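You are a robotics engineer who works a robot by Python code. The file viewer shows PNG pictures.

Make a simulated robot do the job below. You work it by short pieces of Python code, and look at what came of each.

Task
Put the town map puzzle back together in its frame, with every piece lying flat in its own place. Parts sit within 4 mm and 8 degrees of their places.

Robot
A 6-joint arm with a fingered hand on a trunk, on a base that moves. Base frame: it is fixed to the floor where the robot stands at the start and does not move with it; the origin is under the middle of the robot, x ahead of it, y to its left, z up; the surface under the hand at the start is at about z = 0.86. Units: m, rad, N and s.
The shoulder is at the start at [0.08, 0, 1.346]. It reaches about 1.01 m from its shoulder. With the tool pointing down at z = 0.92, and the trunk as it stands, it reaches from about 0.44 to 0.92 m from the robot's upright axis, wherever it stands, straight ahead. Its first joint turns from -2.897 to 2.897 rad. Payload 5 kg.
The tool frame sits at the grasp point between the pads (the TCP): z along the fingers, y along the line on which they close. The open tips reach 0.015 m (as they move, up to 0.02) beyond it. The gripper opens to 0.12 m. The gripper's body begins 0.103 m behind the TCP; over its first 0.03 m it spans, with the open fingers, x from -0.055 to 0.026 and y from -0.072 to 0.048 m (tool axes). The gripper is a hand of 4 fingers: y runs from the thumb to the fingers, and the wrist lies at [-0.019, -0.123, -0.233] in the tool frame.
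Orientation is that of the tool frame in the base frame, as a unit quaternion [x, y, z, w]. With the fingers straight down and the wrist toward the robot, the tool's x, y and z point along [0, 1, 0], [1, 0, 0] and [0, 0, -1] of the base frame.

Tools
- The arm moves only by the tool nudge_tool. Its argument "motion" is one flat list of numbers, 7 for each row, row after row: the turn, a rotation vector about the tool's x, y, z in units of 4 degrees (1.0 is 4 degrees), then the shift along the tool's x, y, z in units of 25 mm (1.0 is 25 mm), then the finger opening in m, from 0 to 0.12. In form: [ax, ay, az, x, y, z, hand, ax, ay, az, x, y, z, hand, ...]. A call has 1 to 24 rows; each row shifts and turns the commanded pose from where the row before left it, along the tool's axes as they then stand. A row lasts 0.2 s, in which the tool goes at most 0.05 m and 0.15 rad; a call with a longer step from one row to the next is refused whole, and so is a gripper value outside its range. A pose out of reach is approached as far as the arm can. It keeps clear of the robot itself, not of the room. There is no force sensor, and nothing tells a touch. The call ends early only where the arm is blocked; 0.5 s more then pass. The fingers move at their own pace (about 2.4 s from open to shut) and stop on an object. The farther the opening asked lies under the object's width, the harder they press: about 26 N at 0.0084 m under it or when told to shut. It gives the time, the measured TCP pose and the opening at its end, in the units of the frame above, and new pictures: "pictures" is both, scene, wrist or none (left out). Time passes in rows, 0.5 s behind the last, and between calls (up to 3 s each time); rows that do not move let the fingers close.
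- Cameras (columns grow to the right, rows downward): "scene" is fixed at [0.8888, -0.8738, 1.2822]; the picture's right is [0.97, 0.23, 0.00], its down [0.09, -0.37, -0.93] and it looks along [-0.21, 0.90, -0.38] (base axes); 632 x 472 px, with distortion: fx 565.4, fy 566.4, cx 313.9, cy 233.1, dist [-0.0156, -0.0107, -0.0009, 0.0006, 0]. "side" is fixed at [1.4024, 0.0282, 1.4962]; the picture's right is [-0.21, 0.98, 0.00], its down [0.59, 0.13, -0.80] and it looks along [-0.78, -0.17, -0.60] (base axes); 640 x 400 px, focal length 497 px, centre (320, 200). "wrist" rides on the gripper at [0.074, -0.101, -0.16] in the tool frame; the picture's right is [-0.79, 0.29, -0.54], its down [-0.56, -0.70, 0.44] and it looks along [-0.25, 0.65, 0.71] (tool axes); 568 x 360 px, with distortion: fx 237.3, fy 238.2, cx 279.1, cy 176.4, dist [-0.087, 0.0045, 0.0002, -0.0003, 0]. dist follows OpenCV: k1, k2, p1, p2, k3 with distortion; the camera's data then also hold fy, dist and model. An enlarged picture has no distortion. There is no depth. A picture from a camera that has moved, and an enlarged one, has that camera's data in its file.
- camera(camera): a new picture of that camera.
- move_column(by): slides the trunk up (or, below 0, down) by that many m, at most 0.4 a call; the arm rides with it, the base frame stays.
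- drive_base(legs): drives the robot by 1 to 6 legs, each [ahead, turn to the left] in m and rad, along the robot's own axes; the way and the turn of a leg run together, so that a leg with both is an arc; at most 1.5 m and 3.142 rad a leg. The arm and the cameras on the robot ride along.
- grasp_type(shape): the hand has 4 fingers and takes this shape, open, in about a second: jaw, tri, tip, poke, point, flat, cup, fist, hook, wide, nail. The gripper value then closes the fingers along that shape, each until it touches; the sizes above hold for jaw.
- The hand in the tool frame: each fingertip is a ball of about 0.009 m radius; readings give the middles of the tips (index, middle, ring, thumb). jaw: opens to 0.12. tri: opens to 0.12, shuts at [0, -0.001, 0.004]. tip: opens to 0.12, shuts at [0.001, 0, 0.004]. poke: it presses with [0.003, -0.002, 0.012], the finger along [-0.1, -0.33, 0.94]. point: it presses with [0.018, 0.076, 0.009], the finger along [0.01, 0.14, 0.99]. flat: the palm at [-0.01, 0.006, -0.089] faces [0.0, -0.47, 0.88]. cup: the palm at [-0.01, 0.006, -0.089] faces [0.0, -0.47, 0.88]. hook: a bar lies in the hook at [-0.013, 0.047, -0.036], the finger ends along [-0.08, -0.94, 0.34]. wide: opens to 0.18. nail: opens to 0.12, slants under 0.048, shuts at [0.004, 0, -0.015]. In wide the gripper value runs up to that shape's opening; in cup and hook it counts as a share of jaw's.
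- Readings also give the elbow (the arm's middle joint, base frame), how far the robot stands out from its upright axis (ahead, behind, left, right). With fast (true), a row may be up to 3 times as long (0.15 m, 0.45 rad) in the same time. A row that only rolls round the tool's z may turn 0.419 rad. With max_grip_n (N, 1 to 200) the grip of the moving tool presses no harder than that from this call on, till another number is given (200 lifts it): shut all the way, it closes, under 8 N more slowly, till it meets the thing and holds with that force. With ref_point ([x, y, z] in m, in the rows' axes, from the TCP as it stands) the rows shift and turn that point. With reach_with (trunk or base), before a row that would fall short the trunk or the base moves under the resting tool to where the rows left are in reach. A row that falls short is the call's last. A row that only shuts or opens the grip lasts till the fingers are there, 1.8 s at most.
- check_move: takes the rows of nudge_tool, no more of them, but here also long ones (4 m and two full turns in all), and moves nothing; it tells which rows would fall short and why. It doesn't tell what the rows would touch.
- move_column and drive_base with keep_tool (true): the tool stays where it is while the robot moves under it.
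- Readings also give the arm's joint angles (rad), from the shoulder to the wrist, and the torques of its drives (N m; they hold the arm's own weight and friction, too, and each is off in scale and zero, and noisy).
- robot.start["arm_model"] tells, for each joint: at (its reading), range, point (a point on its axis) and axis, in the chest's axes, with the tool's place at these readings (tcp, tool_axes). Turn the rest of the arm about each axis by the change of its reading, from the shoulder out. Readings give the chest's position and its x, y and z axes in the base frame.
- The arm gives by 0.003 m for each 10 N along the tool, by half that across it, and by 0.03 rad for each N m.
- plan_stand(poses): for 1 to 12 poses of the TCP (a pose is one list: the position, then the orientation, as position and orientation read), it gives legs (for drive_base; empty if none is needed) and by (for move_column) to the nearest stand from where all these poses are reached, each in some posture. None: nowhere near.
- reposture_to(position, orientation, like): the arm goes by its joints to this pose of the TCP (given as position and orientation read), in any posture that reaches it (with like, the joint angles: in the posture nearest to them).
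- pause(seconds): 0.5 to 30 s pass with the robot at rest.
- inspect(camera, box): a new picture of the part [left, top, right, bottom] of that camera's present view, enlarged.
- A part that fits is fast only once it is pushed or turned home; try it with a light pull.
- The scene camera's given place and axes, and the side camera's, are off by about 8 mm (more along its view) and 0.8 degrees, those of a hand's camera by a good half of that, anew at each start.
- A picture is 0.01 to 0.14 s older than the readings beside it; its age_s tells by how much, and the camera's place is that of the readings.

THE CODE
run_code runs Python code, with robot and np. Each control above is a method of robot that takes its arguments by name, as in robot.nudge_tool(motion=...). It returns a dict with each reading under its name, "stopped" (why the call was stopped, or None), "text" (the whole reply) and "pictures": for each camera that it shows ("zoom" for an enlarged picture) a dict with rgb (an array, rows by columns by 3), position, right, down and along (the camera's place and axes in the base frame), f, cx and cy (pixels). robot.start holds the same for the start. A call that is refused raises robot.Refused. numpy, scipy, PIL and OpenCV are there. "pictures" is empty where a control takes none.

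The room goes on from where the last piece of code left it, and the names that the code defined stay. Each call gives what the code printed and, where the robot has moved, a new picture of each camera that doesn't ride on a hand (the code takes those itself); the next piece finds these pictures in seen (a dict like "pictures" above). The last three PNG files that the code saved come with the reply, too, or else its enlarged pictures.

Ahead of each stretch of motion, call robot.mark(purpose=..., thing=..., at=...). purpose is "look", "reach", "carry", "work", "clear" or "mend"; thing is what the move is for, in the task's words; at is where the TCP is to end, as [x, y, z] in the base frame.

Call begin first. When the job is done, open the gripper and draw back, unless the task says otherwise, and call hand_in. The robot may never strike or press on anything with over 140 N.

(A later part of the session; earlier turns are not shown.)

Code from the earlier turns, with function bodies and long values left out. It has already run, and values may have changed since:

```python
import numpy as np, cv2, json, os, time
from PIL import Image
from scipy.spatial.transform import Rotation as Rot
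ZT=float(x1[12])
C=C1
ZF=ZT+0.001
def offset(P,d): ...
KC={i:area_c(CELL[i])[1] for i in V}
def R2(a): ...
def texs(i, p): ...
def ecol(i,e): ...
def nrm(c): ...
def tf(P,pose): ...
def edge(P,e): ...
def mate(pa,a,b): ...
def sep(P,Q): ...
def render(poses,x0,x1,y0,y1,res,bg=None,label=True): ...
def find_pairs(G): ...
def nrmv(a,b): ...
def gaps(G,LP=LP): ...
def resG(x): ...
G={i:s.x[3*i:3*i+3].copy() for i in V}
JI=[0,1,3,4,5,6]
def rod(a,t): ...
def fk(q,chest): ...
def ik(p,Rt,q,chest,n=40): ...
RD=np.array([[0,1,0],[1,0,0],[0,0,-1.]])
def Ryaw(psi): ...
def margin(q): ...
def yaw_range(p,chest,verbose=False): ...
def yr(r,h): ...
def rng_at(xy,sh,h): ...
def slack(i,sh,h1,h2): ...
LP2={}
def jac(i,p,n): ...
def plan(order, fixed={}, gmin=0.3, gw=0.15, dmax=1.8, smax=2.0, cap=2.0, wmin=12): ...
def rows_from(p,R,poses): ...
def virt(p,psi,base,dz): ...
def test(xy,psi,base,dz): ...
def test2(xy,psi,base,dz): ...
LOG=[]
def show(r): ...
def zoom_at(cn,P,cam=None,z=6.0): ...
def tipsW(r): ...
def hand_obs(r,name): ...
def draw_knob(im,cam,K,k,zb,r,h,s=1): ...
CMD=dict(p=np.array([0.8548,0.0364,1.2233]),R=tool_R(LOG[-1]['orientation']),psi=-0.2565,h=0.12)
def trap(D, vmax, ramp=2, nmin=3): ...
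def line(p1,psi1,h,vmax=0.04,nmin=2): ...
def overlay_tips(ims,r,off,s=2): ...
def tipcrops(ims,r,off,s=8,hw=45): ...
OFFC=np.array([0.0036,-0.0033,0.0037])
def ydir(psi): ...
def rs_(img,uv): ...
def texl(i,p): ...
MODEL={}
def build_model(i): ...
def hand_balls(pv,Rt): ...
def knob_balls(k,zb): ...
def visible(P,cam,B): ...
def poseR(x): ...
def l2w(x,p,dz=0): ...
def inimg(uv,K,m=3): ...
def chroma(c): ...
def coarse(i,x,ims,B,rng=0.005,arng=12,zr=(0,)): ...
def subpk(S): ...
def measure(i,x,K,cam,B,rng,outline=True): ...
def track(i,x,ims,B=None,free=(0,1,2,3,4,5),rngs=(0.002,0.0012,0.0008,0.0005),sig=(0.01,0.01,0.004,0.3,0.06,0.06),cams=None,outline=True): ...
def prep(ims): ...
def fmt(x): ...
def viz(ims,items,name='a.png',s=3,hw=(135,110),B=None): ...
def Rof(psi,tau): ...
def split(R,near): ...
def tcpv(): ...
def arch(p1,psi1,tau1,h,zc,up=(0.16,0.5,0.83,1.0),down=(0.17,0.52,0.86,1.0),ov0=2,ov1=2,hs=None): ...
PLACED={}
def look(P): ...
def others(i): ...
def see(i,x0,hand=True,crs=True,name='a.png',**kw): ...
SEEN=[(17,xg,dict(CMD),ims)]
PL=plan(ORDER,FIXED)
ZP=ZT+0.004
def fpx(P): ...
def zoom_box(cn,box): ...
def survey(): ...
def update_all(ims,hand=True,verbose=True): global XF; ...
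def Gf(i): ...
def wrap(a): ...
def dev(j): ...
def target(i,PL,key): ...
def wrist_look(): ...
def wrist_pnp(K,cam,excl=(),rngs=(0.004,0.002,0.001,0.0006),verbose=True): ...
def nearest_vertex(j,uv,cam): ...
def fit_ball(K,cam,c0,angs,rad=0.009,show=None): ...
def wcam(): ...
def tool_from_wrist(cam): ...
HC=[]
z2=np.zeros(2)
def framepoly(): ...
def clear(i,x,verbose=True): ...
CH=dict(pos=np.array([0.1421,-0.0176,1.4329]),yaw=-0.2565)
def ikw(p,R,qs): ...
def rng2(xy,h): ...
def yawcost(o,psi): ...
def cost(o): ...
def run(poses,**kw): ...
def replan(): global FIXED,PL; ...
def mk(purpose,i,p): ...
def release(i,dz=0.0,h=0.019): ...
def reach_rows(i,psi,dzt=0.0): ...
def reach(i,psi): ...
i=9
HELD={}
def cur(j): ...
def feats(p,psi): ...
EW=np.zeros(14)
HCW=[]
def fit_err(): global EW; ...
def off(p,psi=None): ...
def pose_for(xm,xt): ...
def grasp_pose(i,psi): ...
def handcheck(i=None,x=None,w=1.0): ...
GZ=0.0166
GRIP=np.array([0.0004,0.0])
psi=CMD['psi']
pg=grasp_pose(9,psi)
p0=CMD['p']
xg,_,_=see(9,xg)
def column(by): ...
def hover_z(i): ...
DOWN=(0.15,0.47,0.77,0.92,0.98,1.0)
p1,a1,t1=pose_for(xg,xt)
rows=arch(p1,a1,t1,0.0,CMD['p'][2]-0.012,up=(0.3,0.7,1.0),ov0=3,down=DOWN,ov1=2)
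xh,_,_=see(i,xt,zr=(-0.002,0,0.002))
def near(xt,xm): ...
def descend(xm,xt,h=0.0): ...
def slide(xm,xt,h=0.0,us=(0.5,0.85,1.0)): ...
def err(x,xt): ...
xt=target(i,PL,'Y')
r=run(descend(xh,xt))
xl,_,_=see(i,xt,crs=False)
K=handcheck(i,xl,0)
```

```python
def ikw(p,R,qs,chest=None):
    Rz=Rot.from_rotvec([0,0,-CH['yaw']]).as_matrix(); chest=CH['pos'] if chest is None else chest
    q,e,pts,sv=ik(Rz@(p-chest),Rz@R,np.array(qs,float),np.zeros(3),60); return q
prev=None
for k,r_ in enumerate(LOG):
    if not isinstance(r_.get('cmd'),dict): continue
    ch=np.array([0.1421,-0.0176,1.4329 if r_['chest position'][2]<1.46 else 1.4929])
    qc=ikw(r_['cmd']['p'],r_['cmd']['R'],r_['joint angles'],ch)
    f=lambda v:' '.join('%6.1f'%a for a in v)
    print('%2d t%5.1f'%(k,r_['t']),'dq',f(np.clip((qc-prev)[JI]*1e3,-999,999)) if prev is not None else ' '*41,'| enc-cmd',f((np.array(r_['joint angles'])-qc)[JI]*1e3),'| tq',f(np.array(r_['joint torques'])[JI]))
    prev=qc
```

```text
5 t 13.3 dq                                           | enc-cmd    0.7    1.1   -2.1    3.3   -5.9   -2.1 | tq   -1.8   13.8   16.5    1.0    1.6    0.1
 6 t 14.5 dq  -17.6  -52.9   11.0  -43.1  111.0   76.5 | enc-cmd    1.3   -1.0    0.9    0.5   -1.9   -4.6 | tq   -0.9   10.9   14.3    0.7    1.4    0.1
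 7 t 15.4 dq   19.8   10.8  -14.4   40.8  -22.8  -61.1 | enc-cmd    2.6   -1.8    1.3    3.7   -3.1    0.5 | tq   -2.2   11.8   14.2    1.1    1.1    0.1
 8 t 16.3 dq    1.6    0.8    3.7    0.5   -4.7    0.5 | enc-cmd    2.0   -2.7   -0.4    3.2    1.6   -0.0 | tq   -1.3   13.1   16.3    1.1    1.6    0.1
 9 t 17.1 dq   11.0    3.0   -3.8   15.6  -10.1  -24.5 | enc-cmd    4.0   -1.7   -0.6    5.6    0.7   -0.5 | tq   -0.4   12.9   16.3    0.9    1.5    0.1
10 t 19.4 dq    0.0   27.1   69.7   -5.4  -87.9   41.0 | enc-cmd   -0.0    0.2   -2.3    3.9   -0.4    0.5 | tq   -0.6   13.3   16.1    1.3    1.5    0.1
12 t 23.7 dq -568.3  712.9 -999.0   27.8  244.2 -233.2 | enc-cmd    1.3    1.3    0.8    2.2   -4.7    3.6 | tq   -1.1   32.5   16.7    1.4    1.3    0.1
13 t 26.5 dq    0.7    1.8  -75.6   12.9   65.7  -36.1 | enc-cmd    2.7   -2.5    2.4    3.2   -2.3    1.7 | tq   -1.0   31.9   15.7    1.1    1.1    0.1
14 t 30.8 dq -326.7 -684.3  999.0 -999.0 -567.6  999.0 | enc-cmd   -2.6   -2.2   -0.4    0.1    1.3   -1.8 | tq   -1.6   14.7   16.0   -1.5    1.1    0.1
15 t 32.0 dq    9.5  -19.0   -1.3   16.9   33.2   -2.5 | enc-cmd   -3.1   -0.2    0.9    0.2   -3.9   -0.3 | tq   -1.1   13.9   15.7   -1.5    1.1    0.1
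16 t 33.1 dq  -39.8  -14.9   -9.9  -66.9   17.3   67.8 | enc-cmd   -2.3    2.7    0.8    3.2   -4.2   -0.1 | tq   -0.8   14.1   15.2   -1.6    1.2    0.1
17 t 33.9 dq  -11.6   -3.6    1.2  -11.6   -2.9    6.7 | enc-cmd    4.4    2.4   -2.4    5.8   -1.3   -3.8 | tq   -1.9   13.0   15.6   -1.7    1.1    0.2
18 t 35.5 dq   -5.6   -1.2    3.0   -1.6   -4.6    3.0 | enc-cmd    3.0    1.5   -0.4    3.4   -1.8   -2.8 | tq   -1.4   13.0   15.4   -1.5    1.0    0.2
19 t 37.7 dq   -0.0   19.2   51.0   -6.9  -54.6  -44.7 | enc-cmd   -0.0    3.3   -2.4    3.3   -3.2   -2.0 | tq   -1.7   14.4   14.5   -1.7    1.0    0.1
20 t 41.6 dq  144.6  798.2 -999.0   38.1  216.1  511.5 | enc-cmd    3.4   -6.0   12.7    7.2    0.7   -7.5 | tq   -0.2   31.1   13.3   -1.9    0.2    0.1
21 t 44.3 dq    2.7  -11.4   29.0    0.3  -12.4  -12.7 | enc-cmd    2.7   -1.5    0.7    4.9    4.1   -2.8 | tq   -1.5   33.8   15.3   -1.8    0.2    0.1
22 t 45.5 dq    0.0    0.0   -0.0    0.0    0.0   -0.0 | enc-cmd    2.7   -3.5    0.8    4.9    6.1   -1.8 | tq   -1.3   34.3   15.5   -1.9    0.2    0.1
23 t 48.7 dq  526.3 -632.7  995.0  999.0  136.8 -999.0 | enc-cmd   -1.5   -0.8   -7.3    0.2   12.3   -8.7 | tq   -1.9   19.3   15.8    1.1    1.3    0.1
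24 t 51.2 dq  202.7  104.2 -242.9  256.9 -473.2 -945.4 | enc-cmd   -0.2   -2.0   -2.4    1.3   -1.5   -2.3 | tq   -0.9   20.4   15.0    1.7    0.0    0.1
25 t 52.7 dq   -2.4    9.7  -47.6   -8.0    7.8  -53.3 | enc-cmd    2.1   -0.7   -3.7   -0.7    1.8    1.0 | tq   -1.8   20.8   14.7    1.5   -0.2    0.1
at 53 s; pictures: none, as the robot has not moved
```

```python
def hold(n=2): return lambda rows: rows+[rows[-1]]*n
def settle(rows,n=1): return rows+[rows[-1]]*n
xt=target(i,PL,'X'); xt[2]=ZP+0.0008; xt[0]-=0.0006
r=run(settle(slide(xl,xt)))
xf,_,_=see(i,xt,crs=False); err(xf,xt); clear(i,xf); K=handcheck(i,xf,0)
```

```text
t 53.6 rows 4 err mm [ 0.  -0.6 -0.6] mrad [-0.  4.  0.] open 0.0046 chest z 1.495 stopped None
 see 9 xy 647.10 -153.91 z 4.10 th 153.83 tilt -0.16 -0.01 {'side': (258, 245, 0.15), 'scene': (227, 205, 0.11)} sd [0.03 0.03 0.03 1.75 1.59 1.45]
  ERR xyz [ 0.78 -0.12 -0.7 ] deg [ 0.57 -0.16 -0.01]
  clear {'F3': 0.15, 17: 1.77} bottom over floor [0.  0.2 0.2 0.1 0.1]
  hand off model (mm) [ 0.65 -0.29 -0.87] raw [ 0.1  -1.35 -2.42] mrad [ 1.4 -0.3  3. ] in tool [-0.92  2.89 15.76] [78.14  1.46  0.12]
at 54 s; pictures: scene, side, a.png
```

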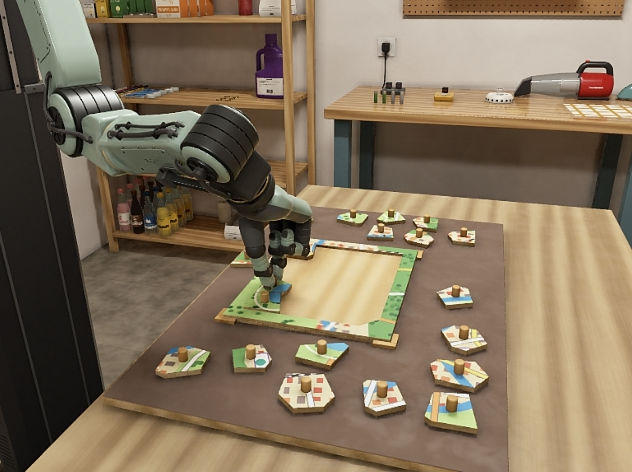

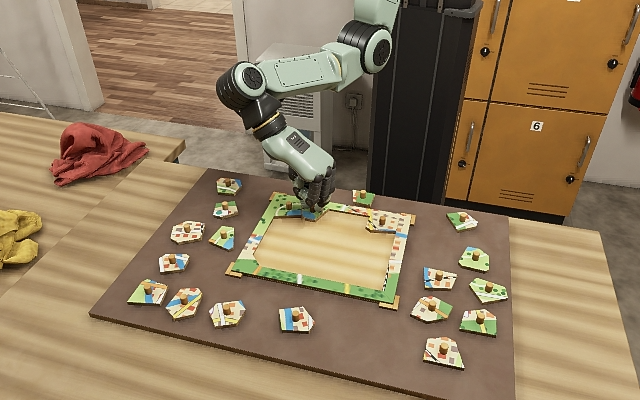

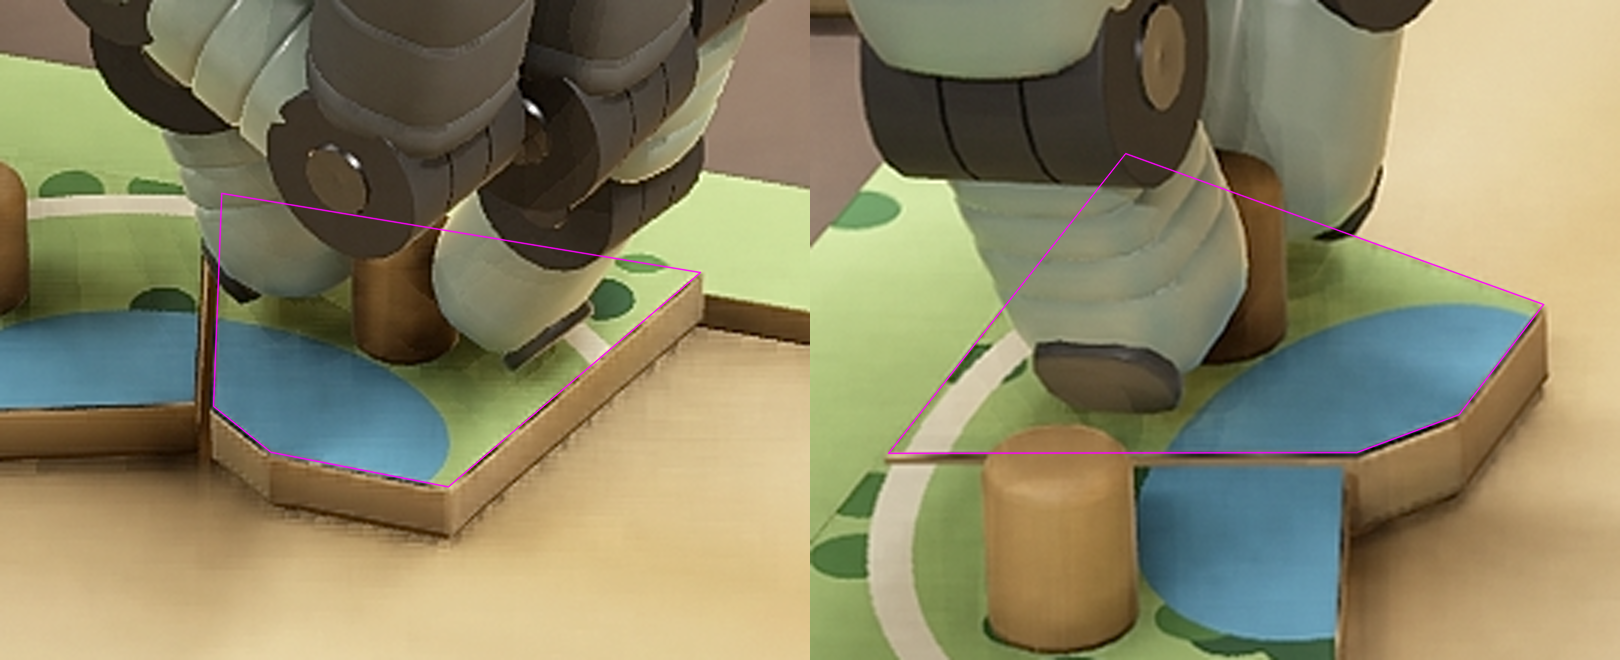

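```python
def finish(i,xf):
    low=l2w(xf,LP2[i])[:,2].min()-ZP
    release(i,-float(np.clip(low,0,0.0012)))
    x_,info,sd=see(i,np.r_[xf[:2],ZP,xf[3],0,0],crs=False,name=None)
    PLACED[i]=np.r_[x_[:2],ZP,x_[3],0,0]; clear(i,x_); print('  PLACED',i,'dev mm',dev(i)[:2].round(2),'deg',np.degrees(dev(i)[2]/25).round(2))
    assert abs(x_[2]-ZP)<0.0005 and np.hypot(x_[4],x_[5])<0.015,'not flat'
def pick(i,psi_deg):
    fit_err(); psi=np.radians(psi_deg); rows,pg=reach_rows(i,psi); mk('reach',i,pg)
    r=run(rows+[(pg,psi,np.zeros(2),0.0)],**({'fast':True} if False else {})); print('  tips',r['fingertips'][0],r['fingertips'][3])
    xg,info,sd=see(i,cur(i),name='b.png'); print('  shifted',((xg[:2]-KC[i])*1e3).round(2))
    K=handcheck(i,xg)
    assert 0.003<r['opening']<0.0115,'odd opening'
    return xg
finish(9,xf)
i=19; xg=pick(19,50)
sv=survey(); update_all(sv); replan()
```

```text
t 55.6 rows 4 err mm [-0.1 -1.7 -0.2] mrad [-1.  2.  0.] open 0.019 chest z 1.495 stopped None
 see 9 xy 647.03 -153.98 z 4.06 th 153.80 tilt -0.10 -0.03 {'side': (469, 460, 0.12), 'scene': (414, 398, 0.12)} sd [0.03 0.02 0.02 1.13 1.14 0.99]
  clear {'F3': 0.1, 17: 1.74} bottom over floor [-0.   0.1  0.1  0.1  0.1]
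  PLACED 9 dev mm [-0.38  0.75] deg 0.54
  t 59.4 rows 11 err mm [-0.6 -1.2 -0.5] mrad [4. 1. 0.] open 0.0095 chest z 1.495 stopped None
  tips [0.0014, 0.0118, 0.0053] [0.0004, -0.0155, 0.0028]
 see 19 xy 574.64 -62.73 z 0.88 th 2.05 tilt 0.58 0.09 {'side': (271, 242, 0.25), 'scene': (294, 263, 0.19)} sd [0.04 0.03 0.03 2.37 2.22 1.83]
  shifted [0.48 1.24]
  hand off model (mm) [ 0.65  0.4  -0.19] raw [-0.4  0.9 -1.6] mrad [ 2.4 -5.5  0.3] in tool [ 1.12  0.45 15.53] [-47.97  -0.09   0.59]
frame [-0.06  0.08] -0.004 {'side': (2244, 2244, 0.08), 'scene': (2204, 2104, 0.19)}
plan clear {19: 2.5, 11: 2.2, 13: 2.6, 12: 2.1, 15: 1.9, 5: 2.0, 3: 1.9, 16: 2.2, 8: 2.3, 18: 2.1, 14: 1.9, 1: 1.9, 2: 1.9, 6: 1.9, 4: 2.2, 0: 2.0, 7: 1.9}
at 59 s; pictures: scene, side, b.png
```

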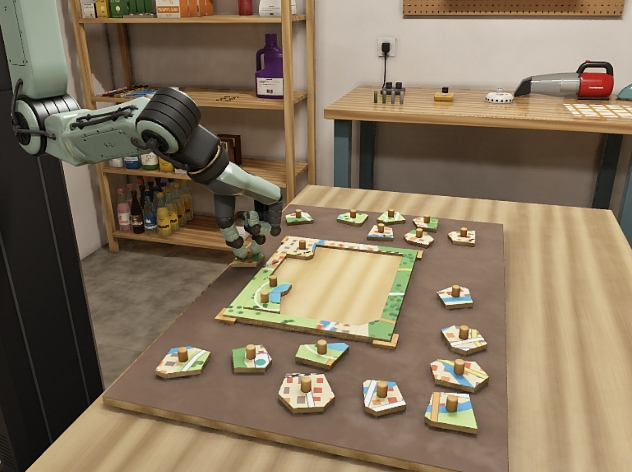

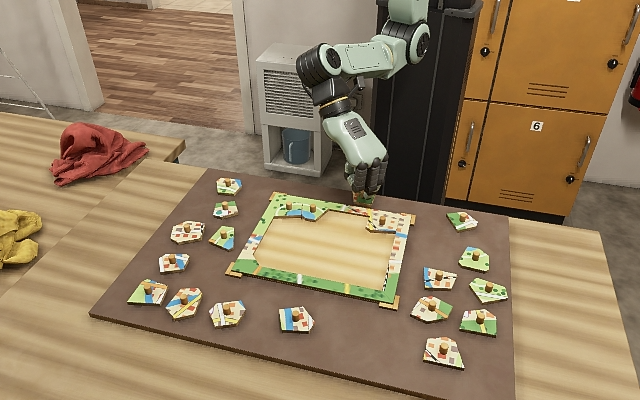

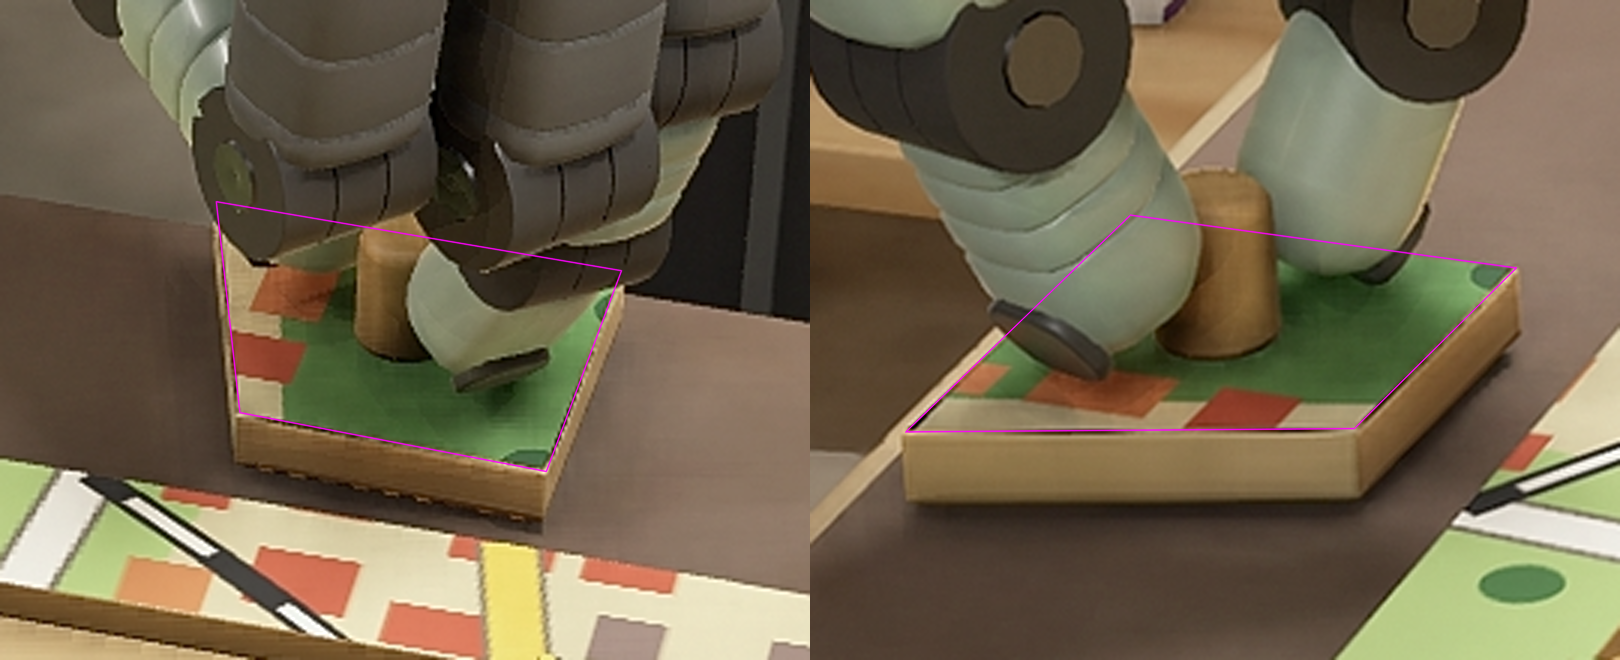

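```python
DOWN=(0.16,0.5,0.82,0.96,1.0)
def entry(i,xm,z):
    xt=target(i,PL,'Y'); xt[2]=z; return near(xt,xm)
def carry(i,xg):
    xt=target(i,PL,'Y'); xt[2]=hover_z(i); xt[3]=G[i][2]+wrap(xt[3]-G[i][2])
    p1,a1,t1=pose_for(xg,xt); mk('carry',i,p1-[0,0,xt[2]-ZP]); zc=CMD['p'][2]+0.041
    rows=settle(arch(p1,a1,t1,0.0,zc,down=DOWN,ov1=2))
    if len(rows)>24:
        p0=CMD['p']; run([(p0+[0,0,d],CMD['psi'],CMD['tau'],0.0) for d in (0.008,0.022,0.032)])
        rows=settle(arch(p1,a1,t1,0.0,zc,up=(0.6,1.0),ov0=2,down=DOWN,ov1=2))
        if len(rows)>24: rows=rows[:-1]
    run(rows)
    xh,info,sd=see(i,xt,zr=(-0.002,0,0.002),name='c.png'); err(xh,xt); clear(i,xh); handcheck(i,xh,0.6)
    assert sum(v[1] for v in info.values())>250 and np.abs(xh[:3]-xt[:3]).max()<0.005
    return xh
def lower(i,xh):
    xt=entry(i,xh,ZP+0.0012); run(settle(descend(xh,xt)))
    xl,_,_=see(i,xt,crs=False); err(xl,xt); clear(i,xl); return xl
def wallpush(i,xt,d=0.0006):
    c=clear(i,xt,False); Fp=framepoly(); xt=xt.copy()
    for f in range(5):
        if c.get('F%d'%f,9)<0.35: xt[:2]+=nrmv(*edge(Fp,f))*d
    return xt
def seat(i,xl,push=0.0006):
    x0=target(i,PL,'X'); xt=wallpush(i,x0,push); xt[2]=ZP+0.0007
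    run(settle(slide(xl,xt)))
    xf,_,_=see(i,near(x0,xl),crs=False); err(xf,x0); clear(i,xf); return xf
xh=carry(i,xg)
xl=lower(i,xh)
```

```text
t 63.7 rows 20 err mm [ 1.2 -0.3  0.3] mrad [ 2.  3. -1.] open 0.0095 chest z 1.495 stopped None
 see 19 xy 802.78 -13.86 z 11.95 th -85.98 tilt -0.12 0.75 {'side': (199, 164, 0.35), 'scene': (321, 275, 0.17)} sd [0.02 0.05 0.04 1.9  2.19 1.63]
  ERR xyz [ 0.4   0.13 -0.05] deg [ 0.24 -0.12  0.75]
  clear {'F1': 2.2, 'F2': 2.37} bottom over floor [8.2 7.7 7.6 8.3]
  hand off model (mm) [ 1.   -0.6   0.04] raw [ 2.02  1.26 -1.56] mrad [-4.9  4.6  1.2] in tool [ 1.13  0.35 15.81] [-47.78   0.09   0.27]
  t 65.5 rows 8 err mm [-1.4 -0.4  1.6] mrad [ 4. -2.  3.] open 0.0095 chest z 1.495 stopped None
 see 19 xy 801.02 -13.42 z 5.68 th -86.01 tilt -0.14 -0.15 {'side': (183, 145, 0.31), 'scene': (304, 256, 0.23)} sd [0.03 0.05 0.04 1.93 2.39 1.76]
  ERR xyz [-1.37  0.57  0.48] deg [ 0.2  -0.14 -0.15]
  clear {'F1': 3.88, 'F2': 2.03} bottom over floor [1.7 1.8 1.7 1.6]
at 66 s; pictures: scene, side, c.png, a.png
```

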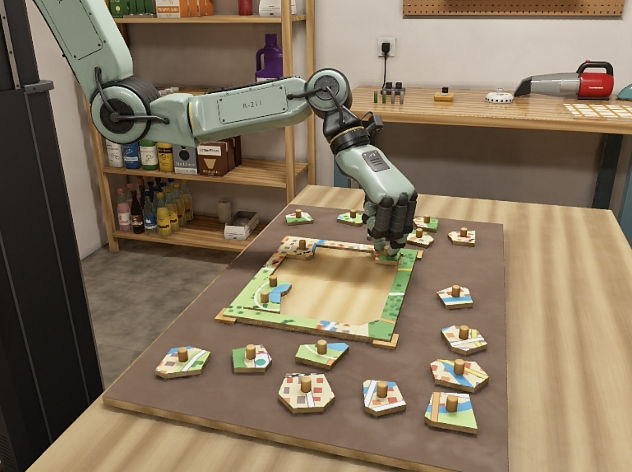

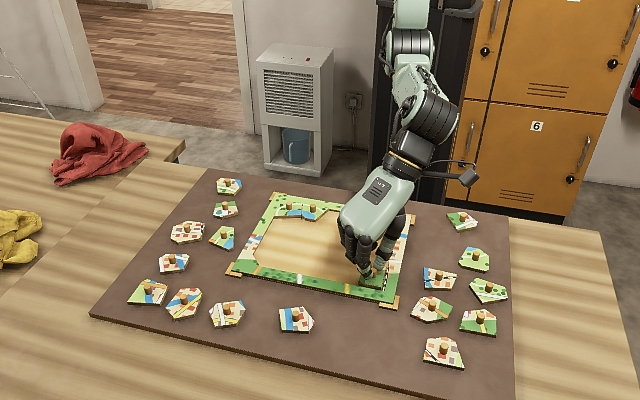

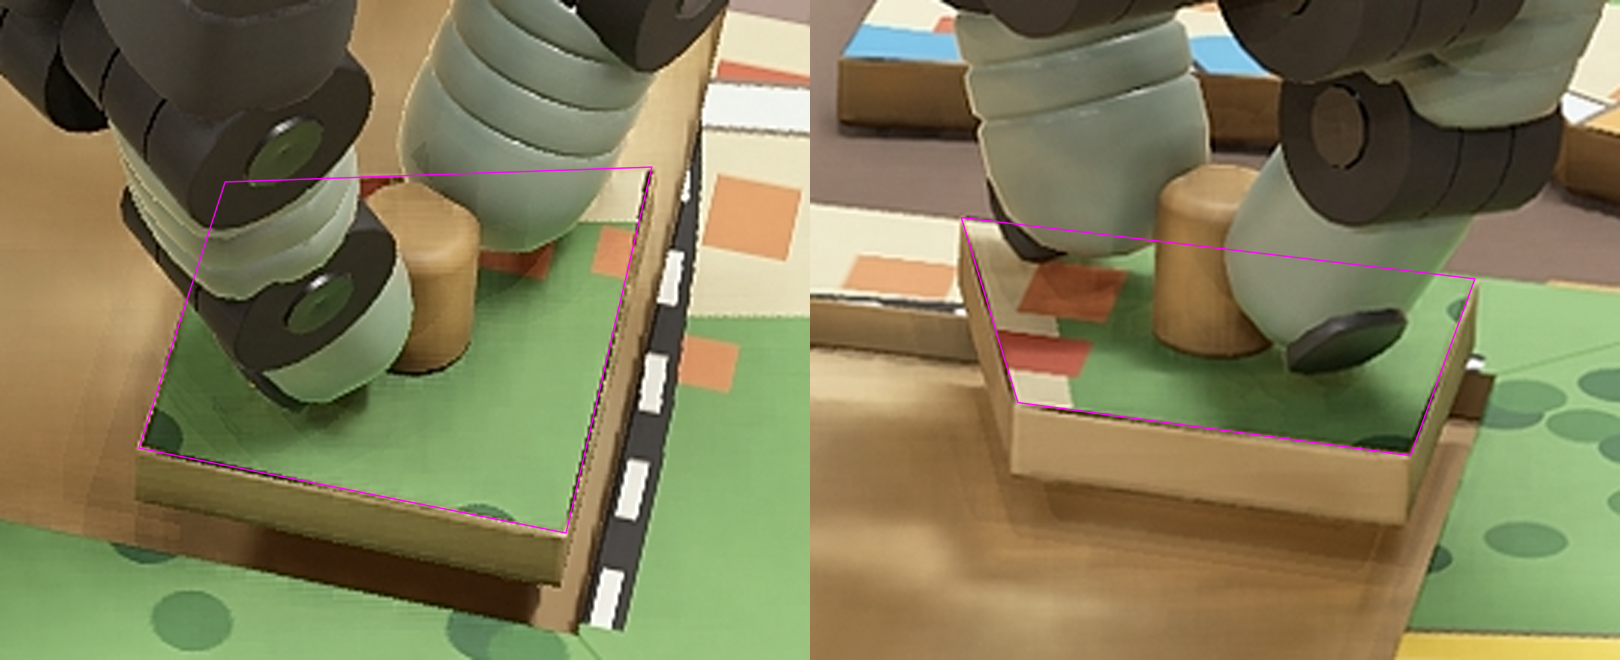

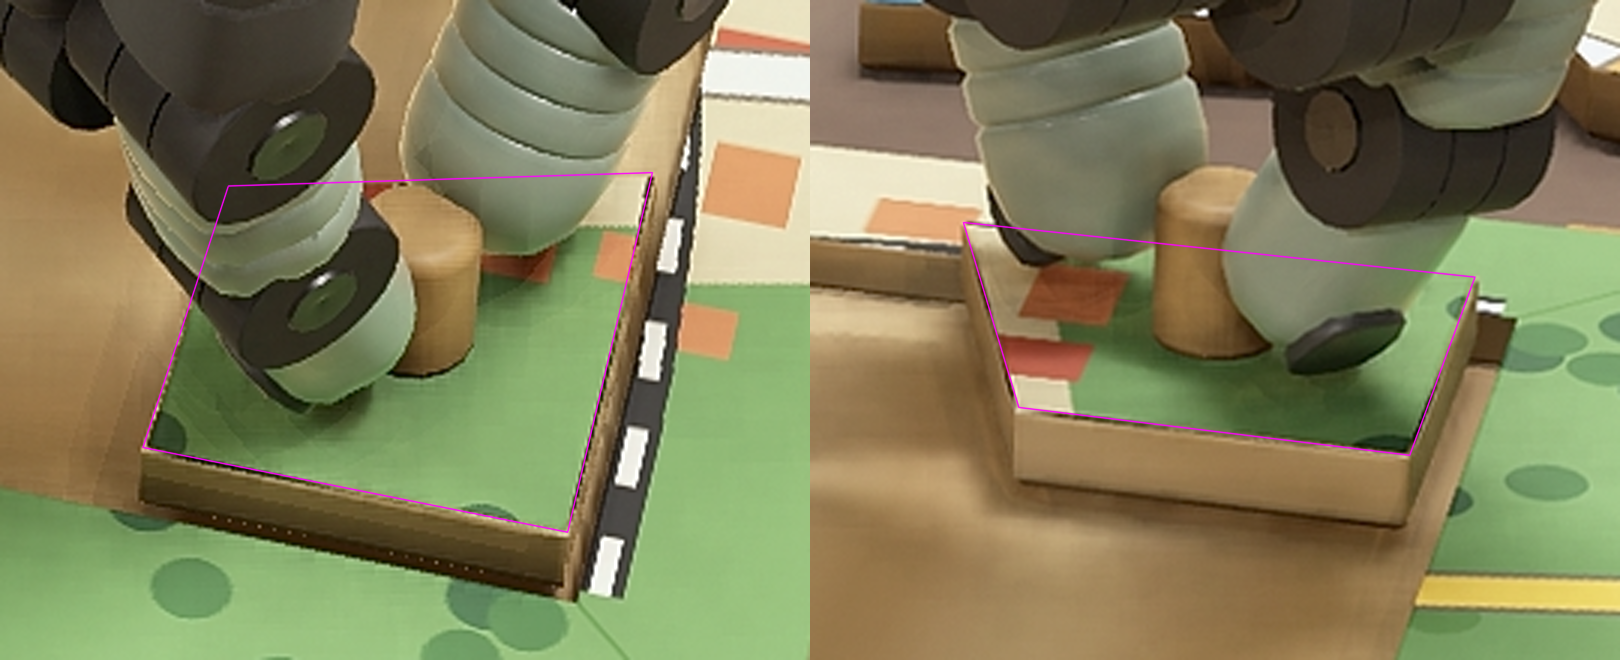

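```python
handcheck(i,xl,0)
xf=seat(i,xl); handcheck(i,xf,0); print(fmt(target(i,PL,'X')))
```

```text
hand off model (mm) [-0.25  0.06  0.5 ] raw [ 0.78  1.91 -1.1 ] mrad [-2.6  0.8  5.5] in tool [ 0.92  0.3  15.78] [-47.83  -0.02   0.02]
  t 66.4 rows 4 err mm [-0.7  0.1  1.1] mrad [ 0. -1. -2.] open 0.0082 chest z 1.495 stopped None
 see 19 xy 804.38 -12.76 z 4.05 th -87.28 tilt -0.12 0.12 {'side': (198, 157, 0.27), 'scene': (322, 282, 0.22)} sd [0.03 0.04 0.04 1.99 2.33 1.87]
  ERR xyz [ 0.05 -0.36  0.05] deg [-1.07 -0.12  0.12]
  clear {'F1': 0.32, 'F2': 0.75} bottom over floor [ 0.1  0.1 -0.   0.1]
  hand off model (mm) [-0.32 -0.28  0.09] raw [ 0.72  1.57 -1.51] mrad [-5.3  0.3  0.3] in tool [ 1.    0.37 16.02] [-48.61   0.12  -0.05]
xy 804.33 -12.40 z 4.00 th -86.21 tilt 0.00 0.00
at 66 s; pictures: scene, side, a.png
```

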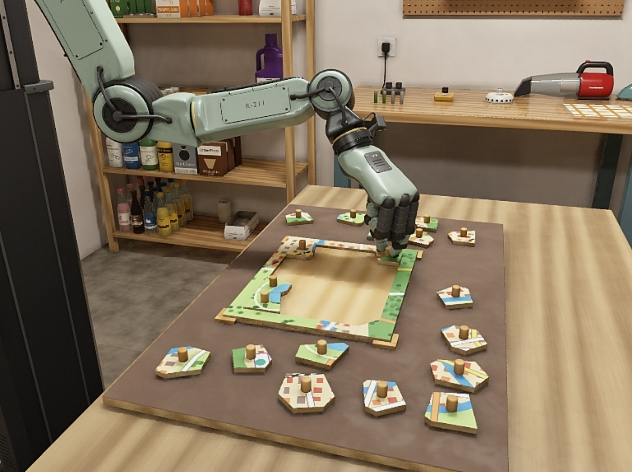

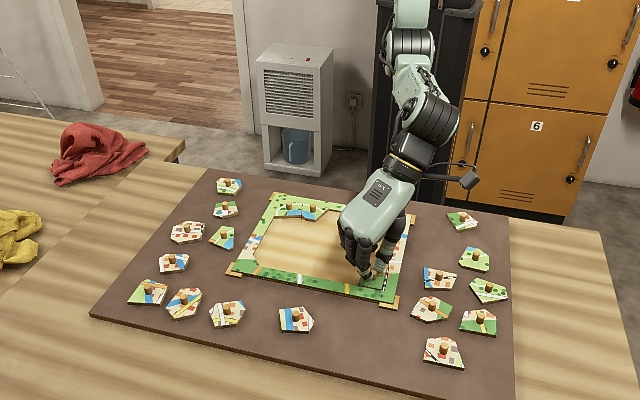

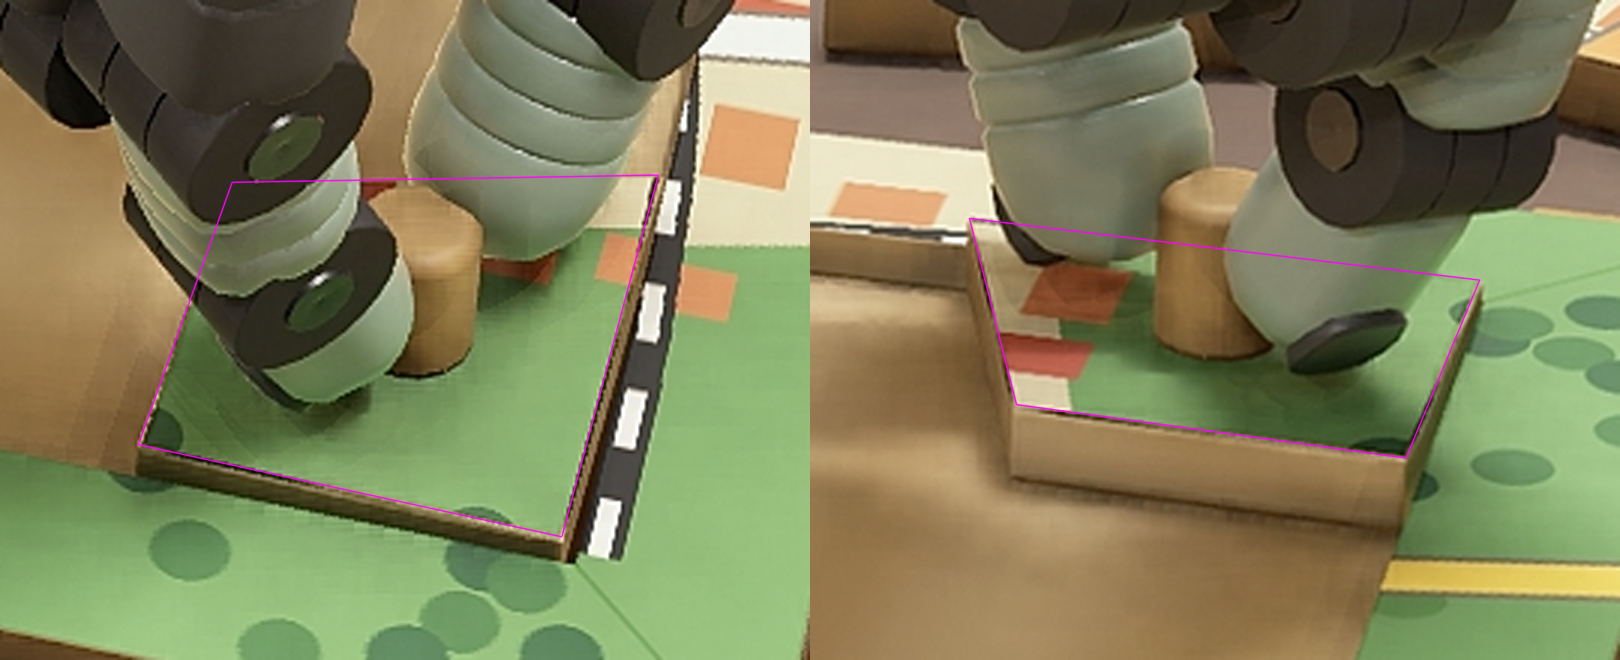

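```python
finish(19,xf)
i=11; fit_err(); psi=np.radians(-68); pg=grasp_pose(i,psi); mk('reach',i,pg)
p0=CMD['p']; a0=CMD['psi']; t0=CMD['tau']; p1=pg+[0,0,0.11+0.03]
rows=[(p0+(p1-p0)*u,a0+(psi-a0)*u,t0*(1-u),0.024) for u in trap(np.linalg.norm(p1-p0)/0.04,1)]
run(rows); column(-0.11)
p0=CMD['p']; handcheck(None,None,0); print()
p_,Rt=HC[-1][1:]; dzc=(p_-tcpv())[2]; print('z off',dzc)
```

```text
t 68.5 rows 4 err mm [ 0.7 -1.9 -0.3] mrad [ 1. -2. -2.] open 0.0187 chest z 1.495 stopped None
 see 19 xy 804.63 -12.76 z 4.03 th -86.58 tilt -0.10 -0.05 {'side': (303, 269, 0.21), 'scene': (399, 369, 0.21)} sd [0.02 0.03 0.02 1.37 1.48 1.43]
  clear {'F1': 0.29, 'F2': 1.08} bottom over floor [ 0.1  0.1  0.  -0. ]
  PLACED 19 dev mm [ 0.35 -0.47] deg -0.37
  t 70.6 rows 8 err mm [-2.2 -1.8  0.3] mrad [-3.  4. -2.] open 0.0232 chest z 1.4938 stopped None
  column t 72.4 err [-2.1 -0.3  0.2] chest [0.1416, -0.0176, 1.3853] None
  hand off model (mm) [-1.92  0.62  0.39] raw [ 0.18  1.59 -1.28] mrad [-5.4  6.8  1.1] 
z off 0.00038684852024717387
at 72 s; pictures: scene, side, 318_zoom.png, 319_zoom.png, 320_zoom.png
```

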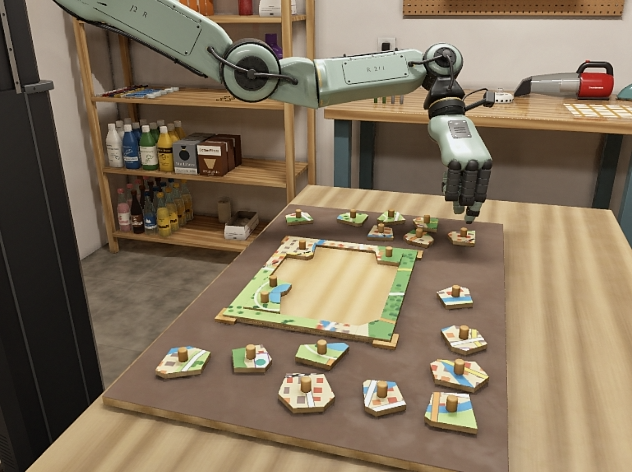

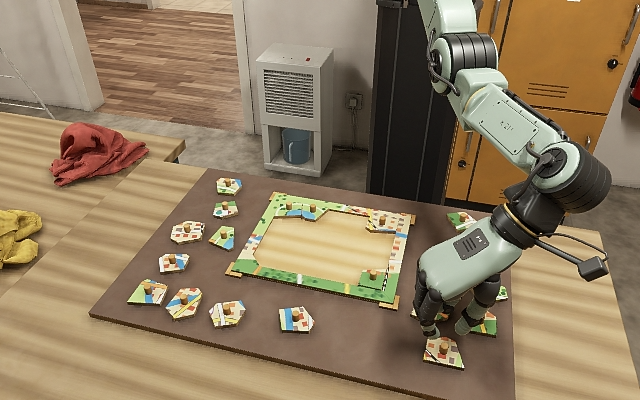

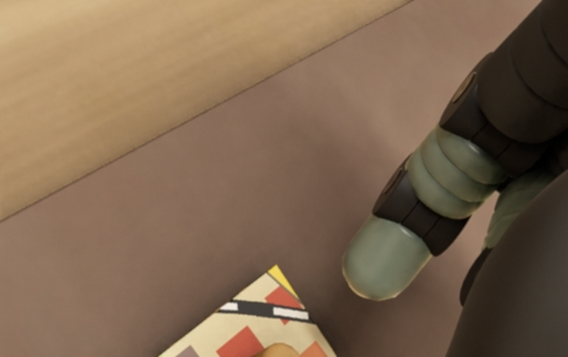

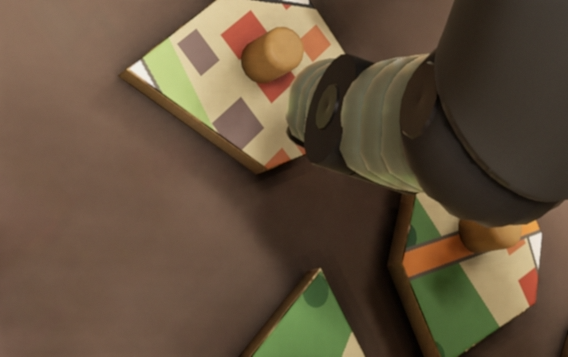

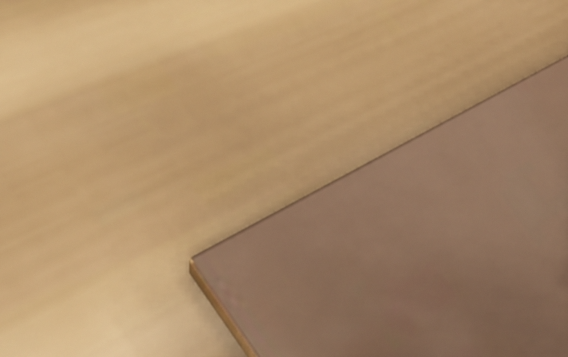

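```python
pg2=pg+[0.0008,-0.0003,0]; p0=CMD['p']
r=run([(np.r_[pg2[:2],p0[2]+(pg2[2]-p0[2])*u],psi,z2,0.024) for u in (0.25,0.65,0.92,1.0)]+[(pg2,psi,z2,0.0)])
xg,info,sd=see(i,cur(i),name='b.png'); print('  shifted',((xg[:2]-KC[i])*1e3).round(2)); handcheck(i,xg)
assert 0.003<r['opening']<0.0115
replan()
xt=target(i,PL,'Y'); xt[2]=hover_z(i); xt[3]=G[i][2]+wrap(xt[3]-G[i][2])
p1,a1,t1=pose_for(xg,xt); mk('carry',i,p1-[0,0,0.011]); print(np.degrees(a1),t1)
column(0.168)
p0=CMD['p']; a0=CMD['psi']; t0=CMD['tau']; pm=p1+[0,0,0.028]
us=trap(abs(a1-a0)/0.147,1,nmin=5); print(len(us))
rows=[(p0+(pm-p0)*u,a0+(a1-a0)*u,t0+(t1-t0)*u,0.0) for u in us]
run(rows)
run(settle([(pm+(p1-pm)*u,a1,t1,0.0) for u in (0.3,0.72,0.94,1.0)]))
xh,info,sd=see(i,xt,zr=(-0.002,0,0.002),name='c.png'); err(xh,xt); clear(i,xh); handcheck(i,xh,0.6)
```

```text
t 75.0 rows 5 err mm [-1.6 -1.9 -0.4] mrad [-0.  2. -2.] open 0.0055 chest z 1.3853 stopped None
 see 11 xy 927.16 106.52 z -0.02 th 0.24 tilt 0.20 0.01 {'side': (553, 541, 0.11), 'scene': (568, 556, 0.15)} sd [0.02 0.01 0.02 0.85 1.15 1.09]
  shifted [ 0.81 -1.26]
  hand off model (mm) [-1.97 -0.35 -1.  ] raw [ 0.13  0.61 -2.66] mrad [-8.4  8.7  1.4] in tool [ 2.19  1.24 15.61] [68.16  0.45  0.71]
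plan clear {11: 2.2, 13: 2.3, 12: 2.1, 15: 1.9, 5: 2.0, 3: 1.9, 16: 2.2, 8: 2.3, 18: 2.1, 14: 1.9, 1: 1.9, 2: 1.9, 6: 1.9, 4: 2.1, 0: 2.1, 7: 1.9}
111.03932777706716 [-0.00333452 -0.00117772]
  column t 77.7 err [-1.7 -1.3 -1.7] chest [0.1427, -0.0172, 1.5537] None
24
  t 82.9 rows 24 err mm [-0.6  1.2 -1.1] mrad [ 7. -0. -3.] open 0.0029 chest z 1.5537 stopped None
  t 84.1 rows 5 err mm [-2.3  1.1  0.6] mrad [ 6.  2. -3.] open 0.0029 chest z 1.5537 stopped None
 see 11 xy 652.50 -71.21 z 14.60 th 180.89 tilt -1.06 -0.02 {'side': (137, 128, 0.25), 'scene': (504, 457, 0.17)} sd [0.04 0.09 0.04 1.79 1.04 1.19]
  ERR xyz [-2.73 -1.52 -0.4 ] deg [ 1.61 -1.06 -0.02]
  clear {'F3': -1.09, 10: 3.94} bottom over floor [10.1 11.2 10.9 10.7 10.2]
  hand off model (mm) [-0.08  1.39 -3.84] raw [ 0.05  0.06 -5.29] mrad [18.5 43.5 -0.6] in tool [ 3.11 -1.29 13.25] [69.9   3.07 -1.51]
at 84 s; pictures: scene, side, b.png, c.png
```

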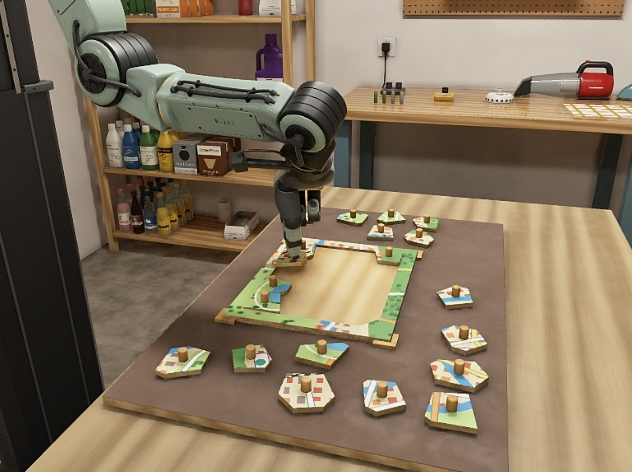

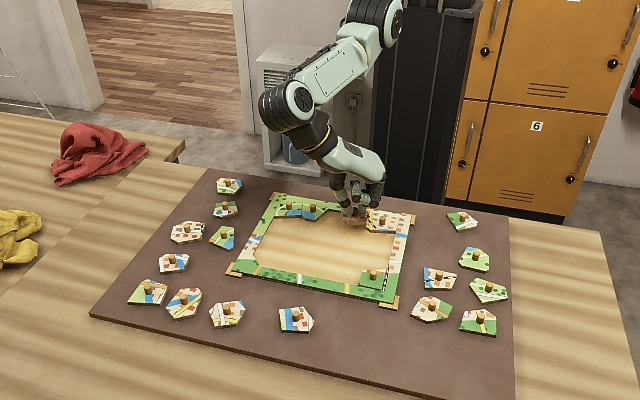

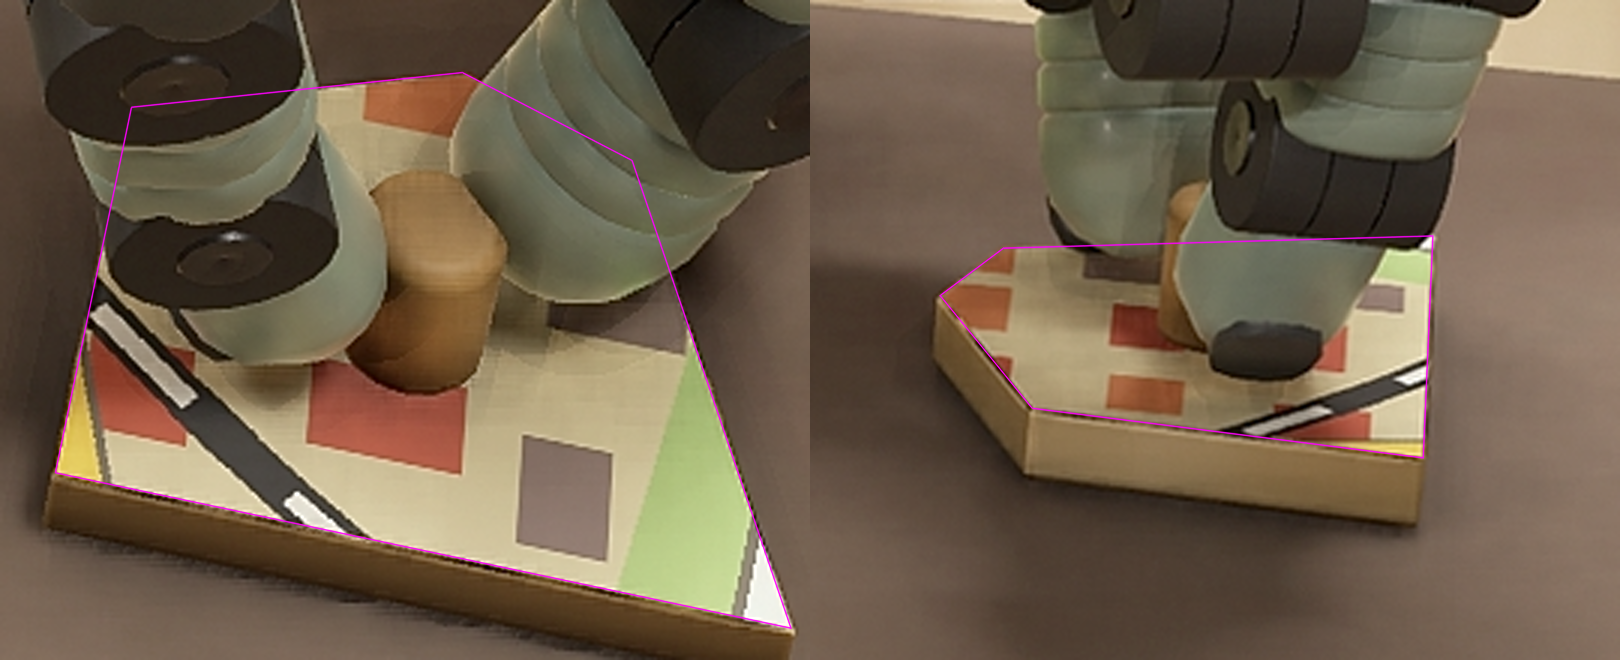

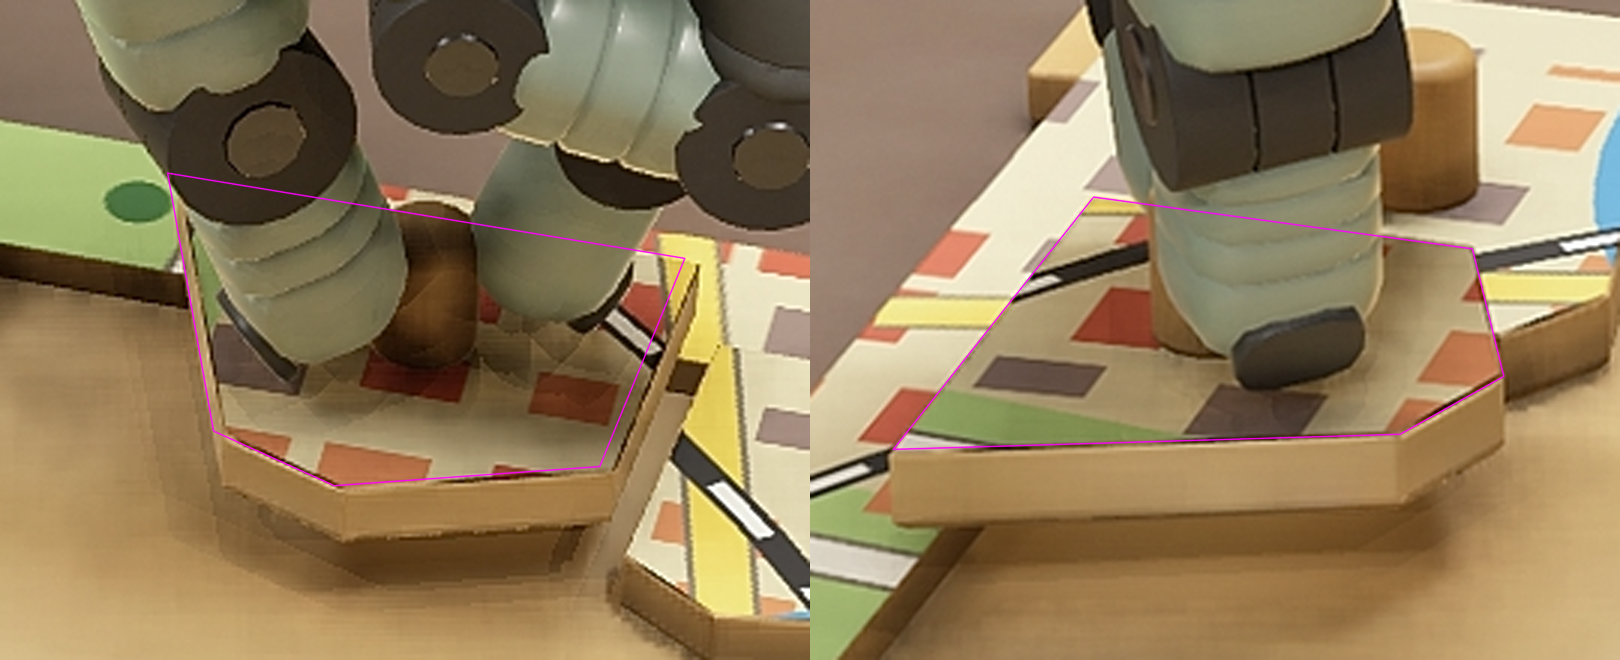

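```python
HCW.pop()
def nvis(i,x,ims,B):
    B2=np.vstack([B,knob_balls(x[:2],x[2])]); P=l2w(x,np.vstack([MODEL[i]['p'],MODEL[i]['op']]))
    return {cn:int((visible(P,C[cn],B2)&inimg(C[cn].proj(P,ims[cn]),ims[cn])).sum()) for cn in C}
def see(i,x0,hand=True,crs=True,name='a.png',ims=None,**kw):
    ims=ims or look(x0[:3]); B=others(i); B=B[np.linalg.norm(B[:,:2]-x0[:2],axis=1)<0.11]
    if hand: B=np.vstack([B,hand_balls(tcpv(),CMD['R'])])
    starts=[coarse(i,x0,ims,B,**kw),x0] if crs else [x0]
    res=[track(i,s_,ims,B,rngs=(0.003,0.002,0.0012,0.0008,0.0005)) for s_ in starts]
    score=lambda r:sum(v[1] for v in r[1].values()); best=max(res,key=score)
    for rep in range(2):
        nv=nvis(i,best[0],ims,B); fr={cn:best[1].get(cn,(0,0))[1]/max(nv[cn],1) for cn in C}
        if min(fr.values())>0.62: break
        for d in ((1.5,0,0),(-1.5,0,0),(0,1.5,0),(0,-1.5,0),(0,1.5,-0.8),(0,-1.5,0.8),(1.5,0,1.2),(-1.5,0,-1.2)):
            s_=best[0].copy(); s_[:3]+=np.array(d)*1e-3; s_[4:]*=0.3; res.append(track(i,s_,ims,B))
        best=max(res,key=score)
    x,info,sd=best; nv=nvis(i,x,ims,B); fr={cn:round(info.get(cn,(0,0))[1]/max(nv[cn],1),2) for cn in C}
    print(' see',i,fmt(x),{k:v[1] for k,v in info.items()},'share',fr,'sd',(sd[:3]*1e3).max().round(2))
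    if name: viz(ims,[(i,x)],name)
    SEEN.append((i,x,dict(CMD),ims)); info['ok']=(0,0,min(fr.values())); return x,info,sd
xh,info,sd=see(i,xt,zr=(-0.002,0,0.002),name='c.png'); err(xh,xt); clear(i,xh); K=handcheck(i,xh,0); Image.fromarray(K['rgb']).save('b.png')
```

```text
see 11 xy 652.05 -69.77 z 14.02 th 180.83 tilt -0.98 -0.54 {'side': 308, 'scene': 565} share {'side': 0.73, 'scene': 0.94} sd 0.03
  ERR xyz [-3.18 -0.08 -0.98] deg [ 1.55 -0.98 -0.54]
  clear {'F3': -1.53, 10: 2.56} bottom over floor [ 9.4 10.3 10.5 10.3  9.8]
  hand off model (mm) [-1.46  0.72 -0.56] raw [-1.33 -0.61 -2.01] mrad [ 5.  -4.1 -1.3] in tool [ 2.03  0.71 17.03] [69.87  1.48  0.24]
at 84 s; pictures: c.png, b.png
```

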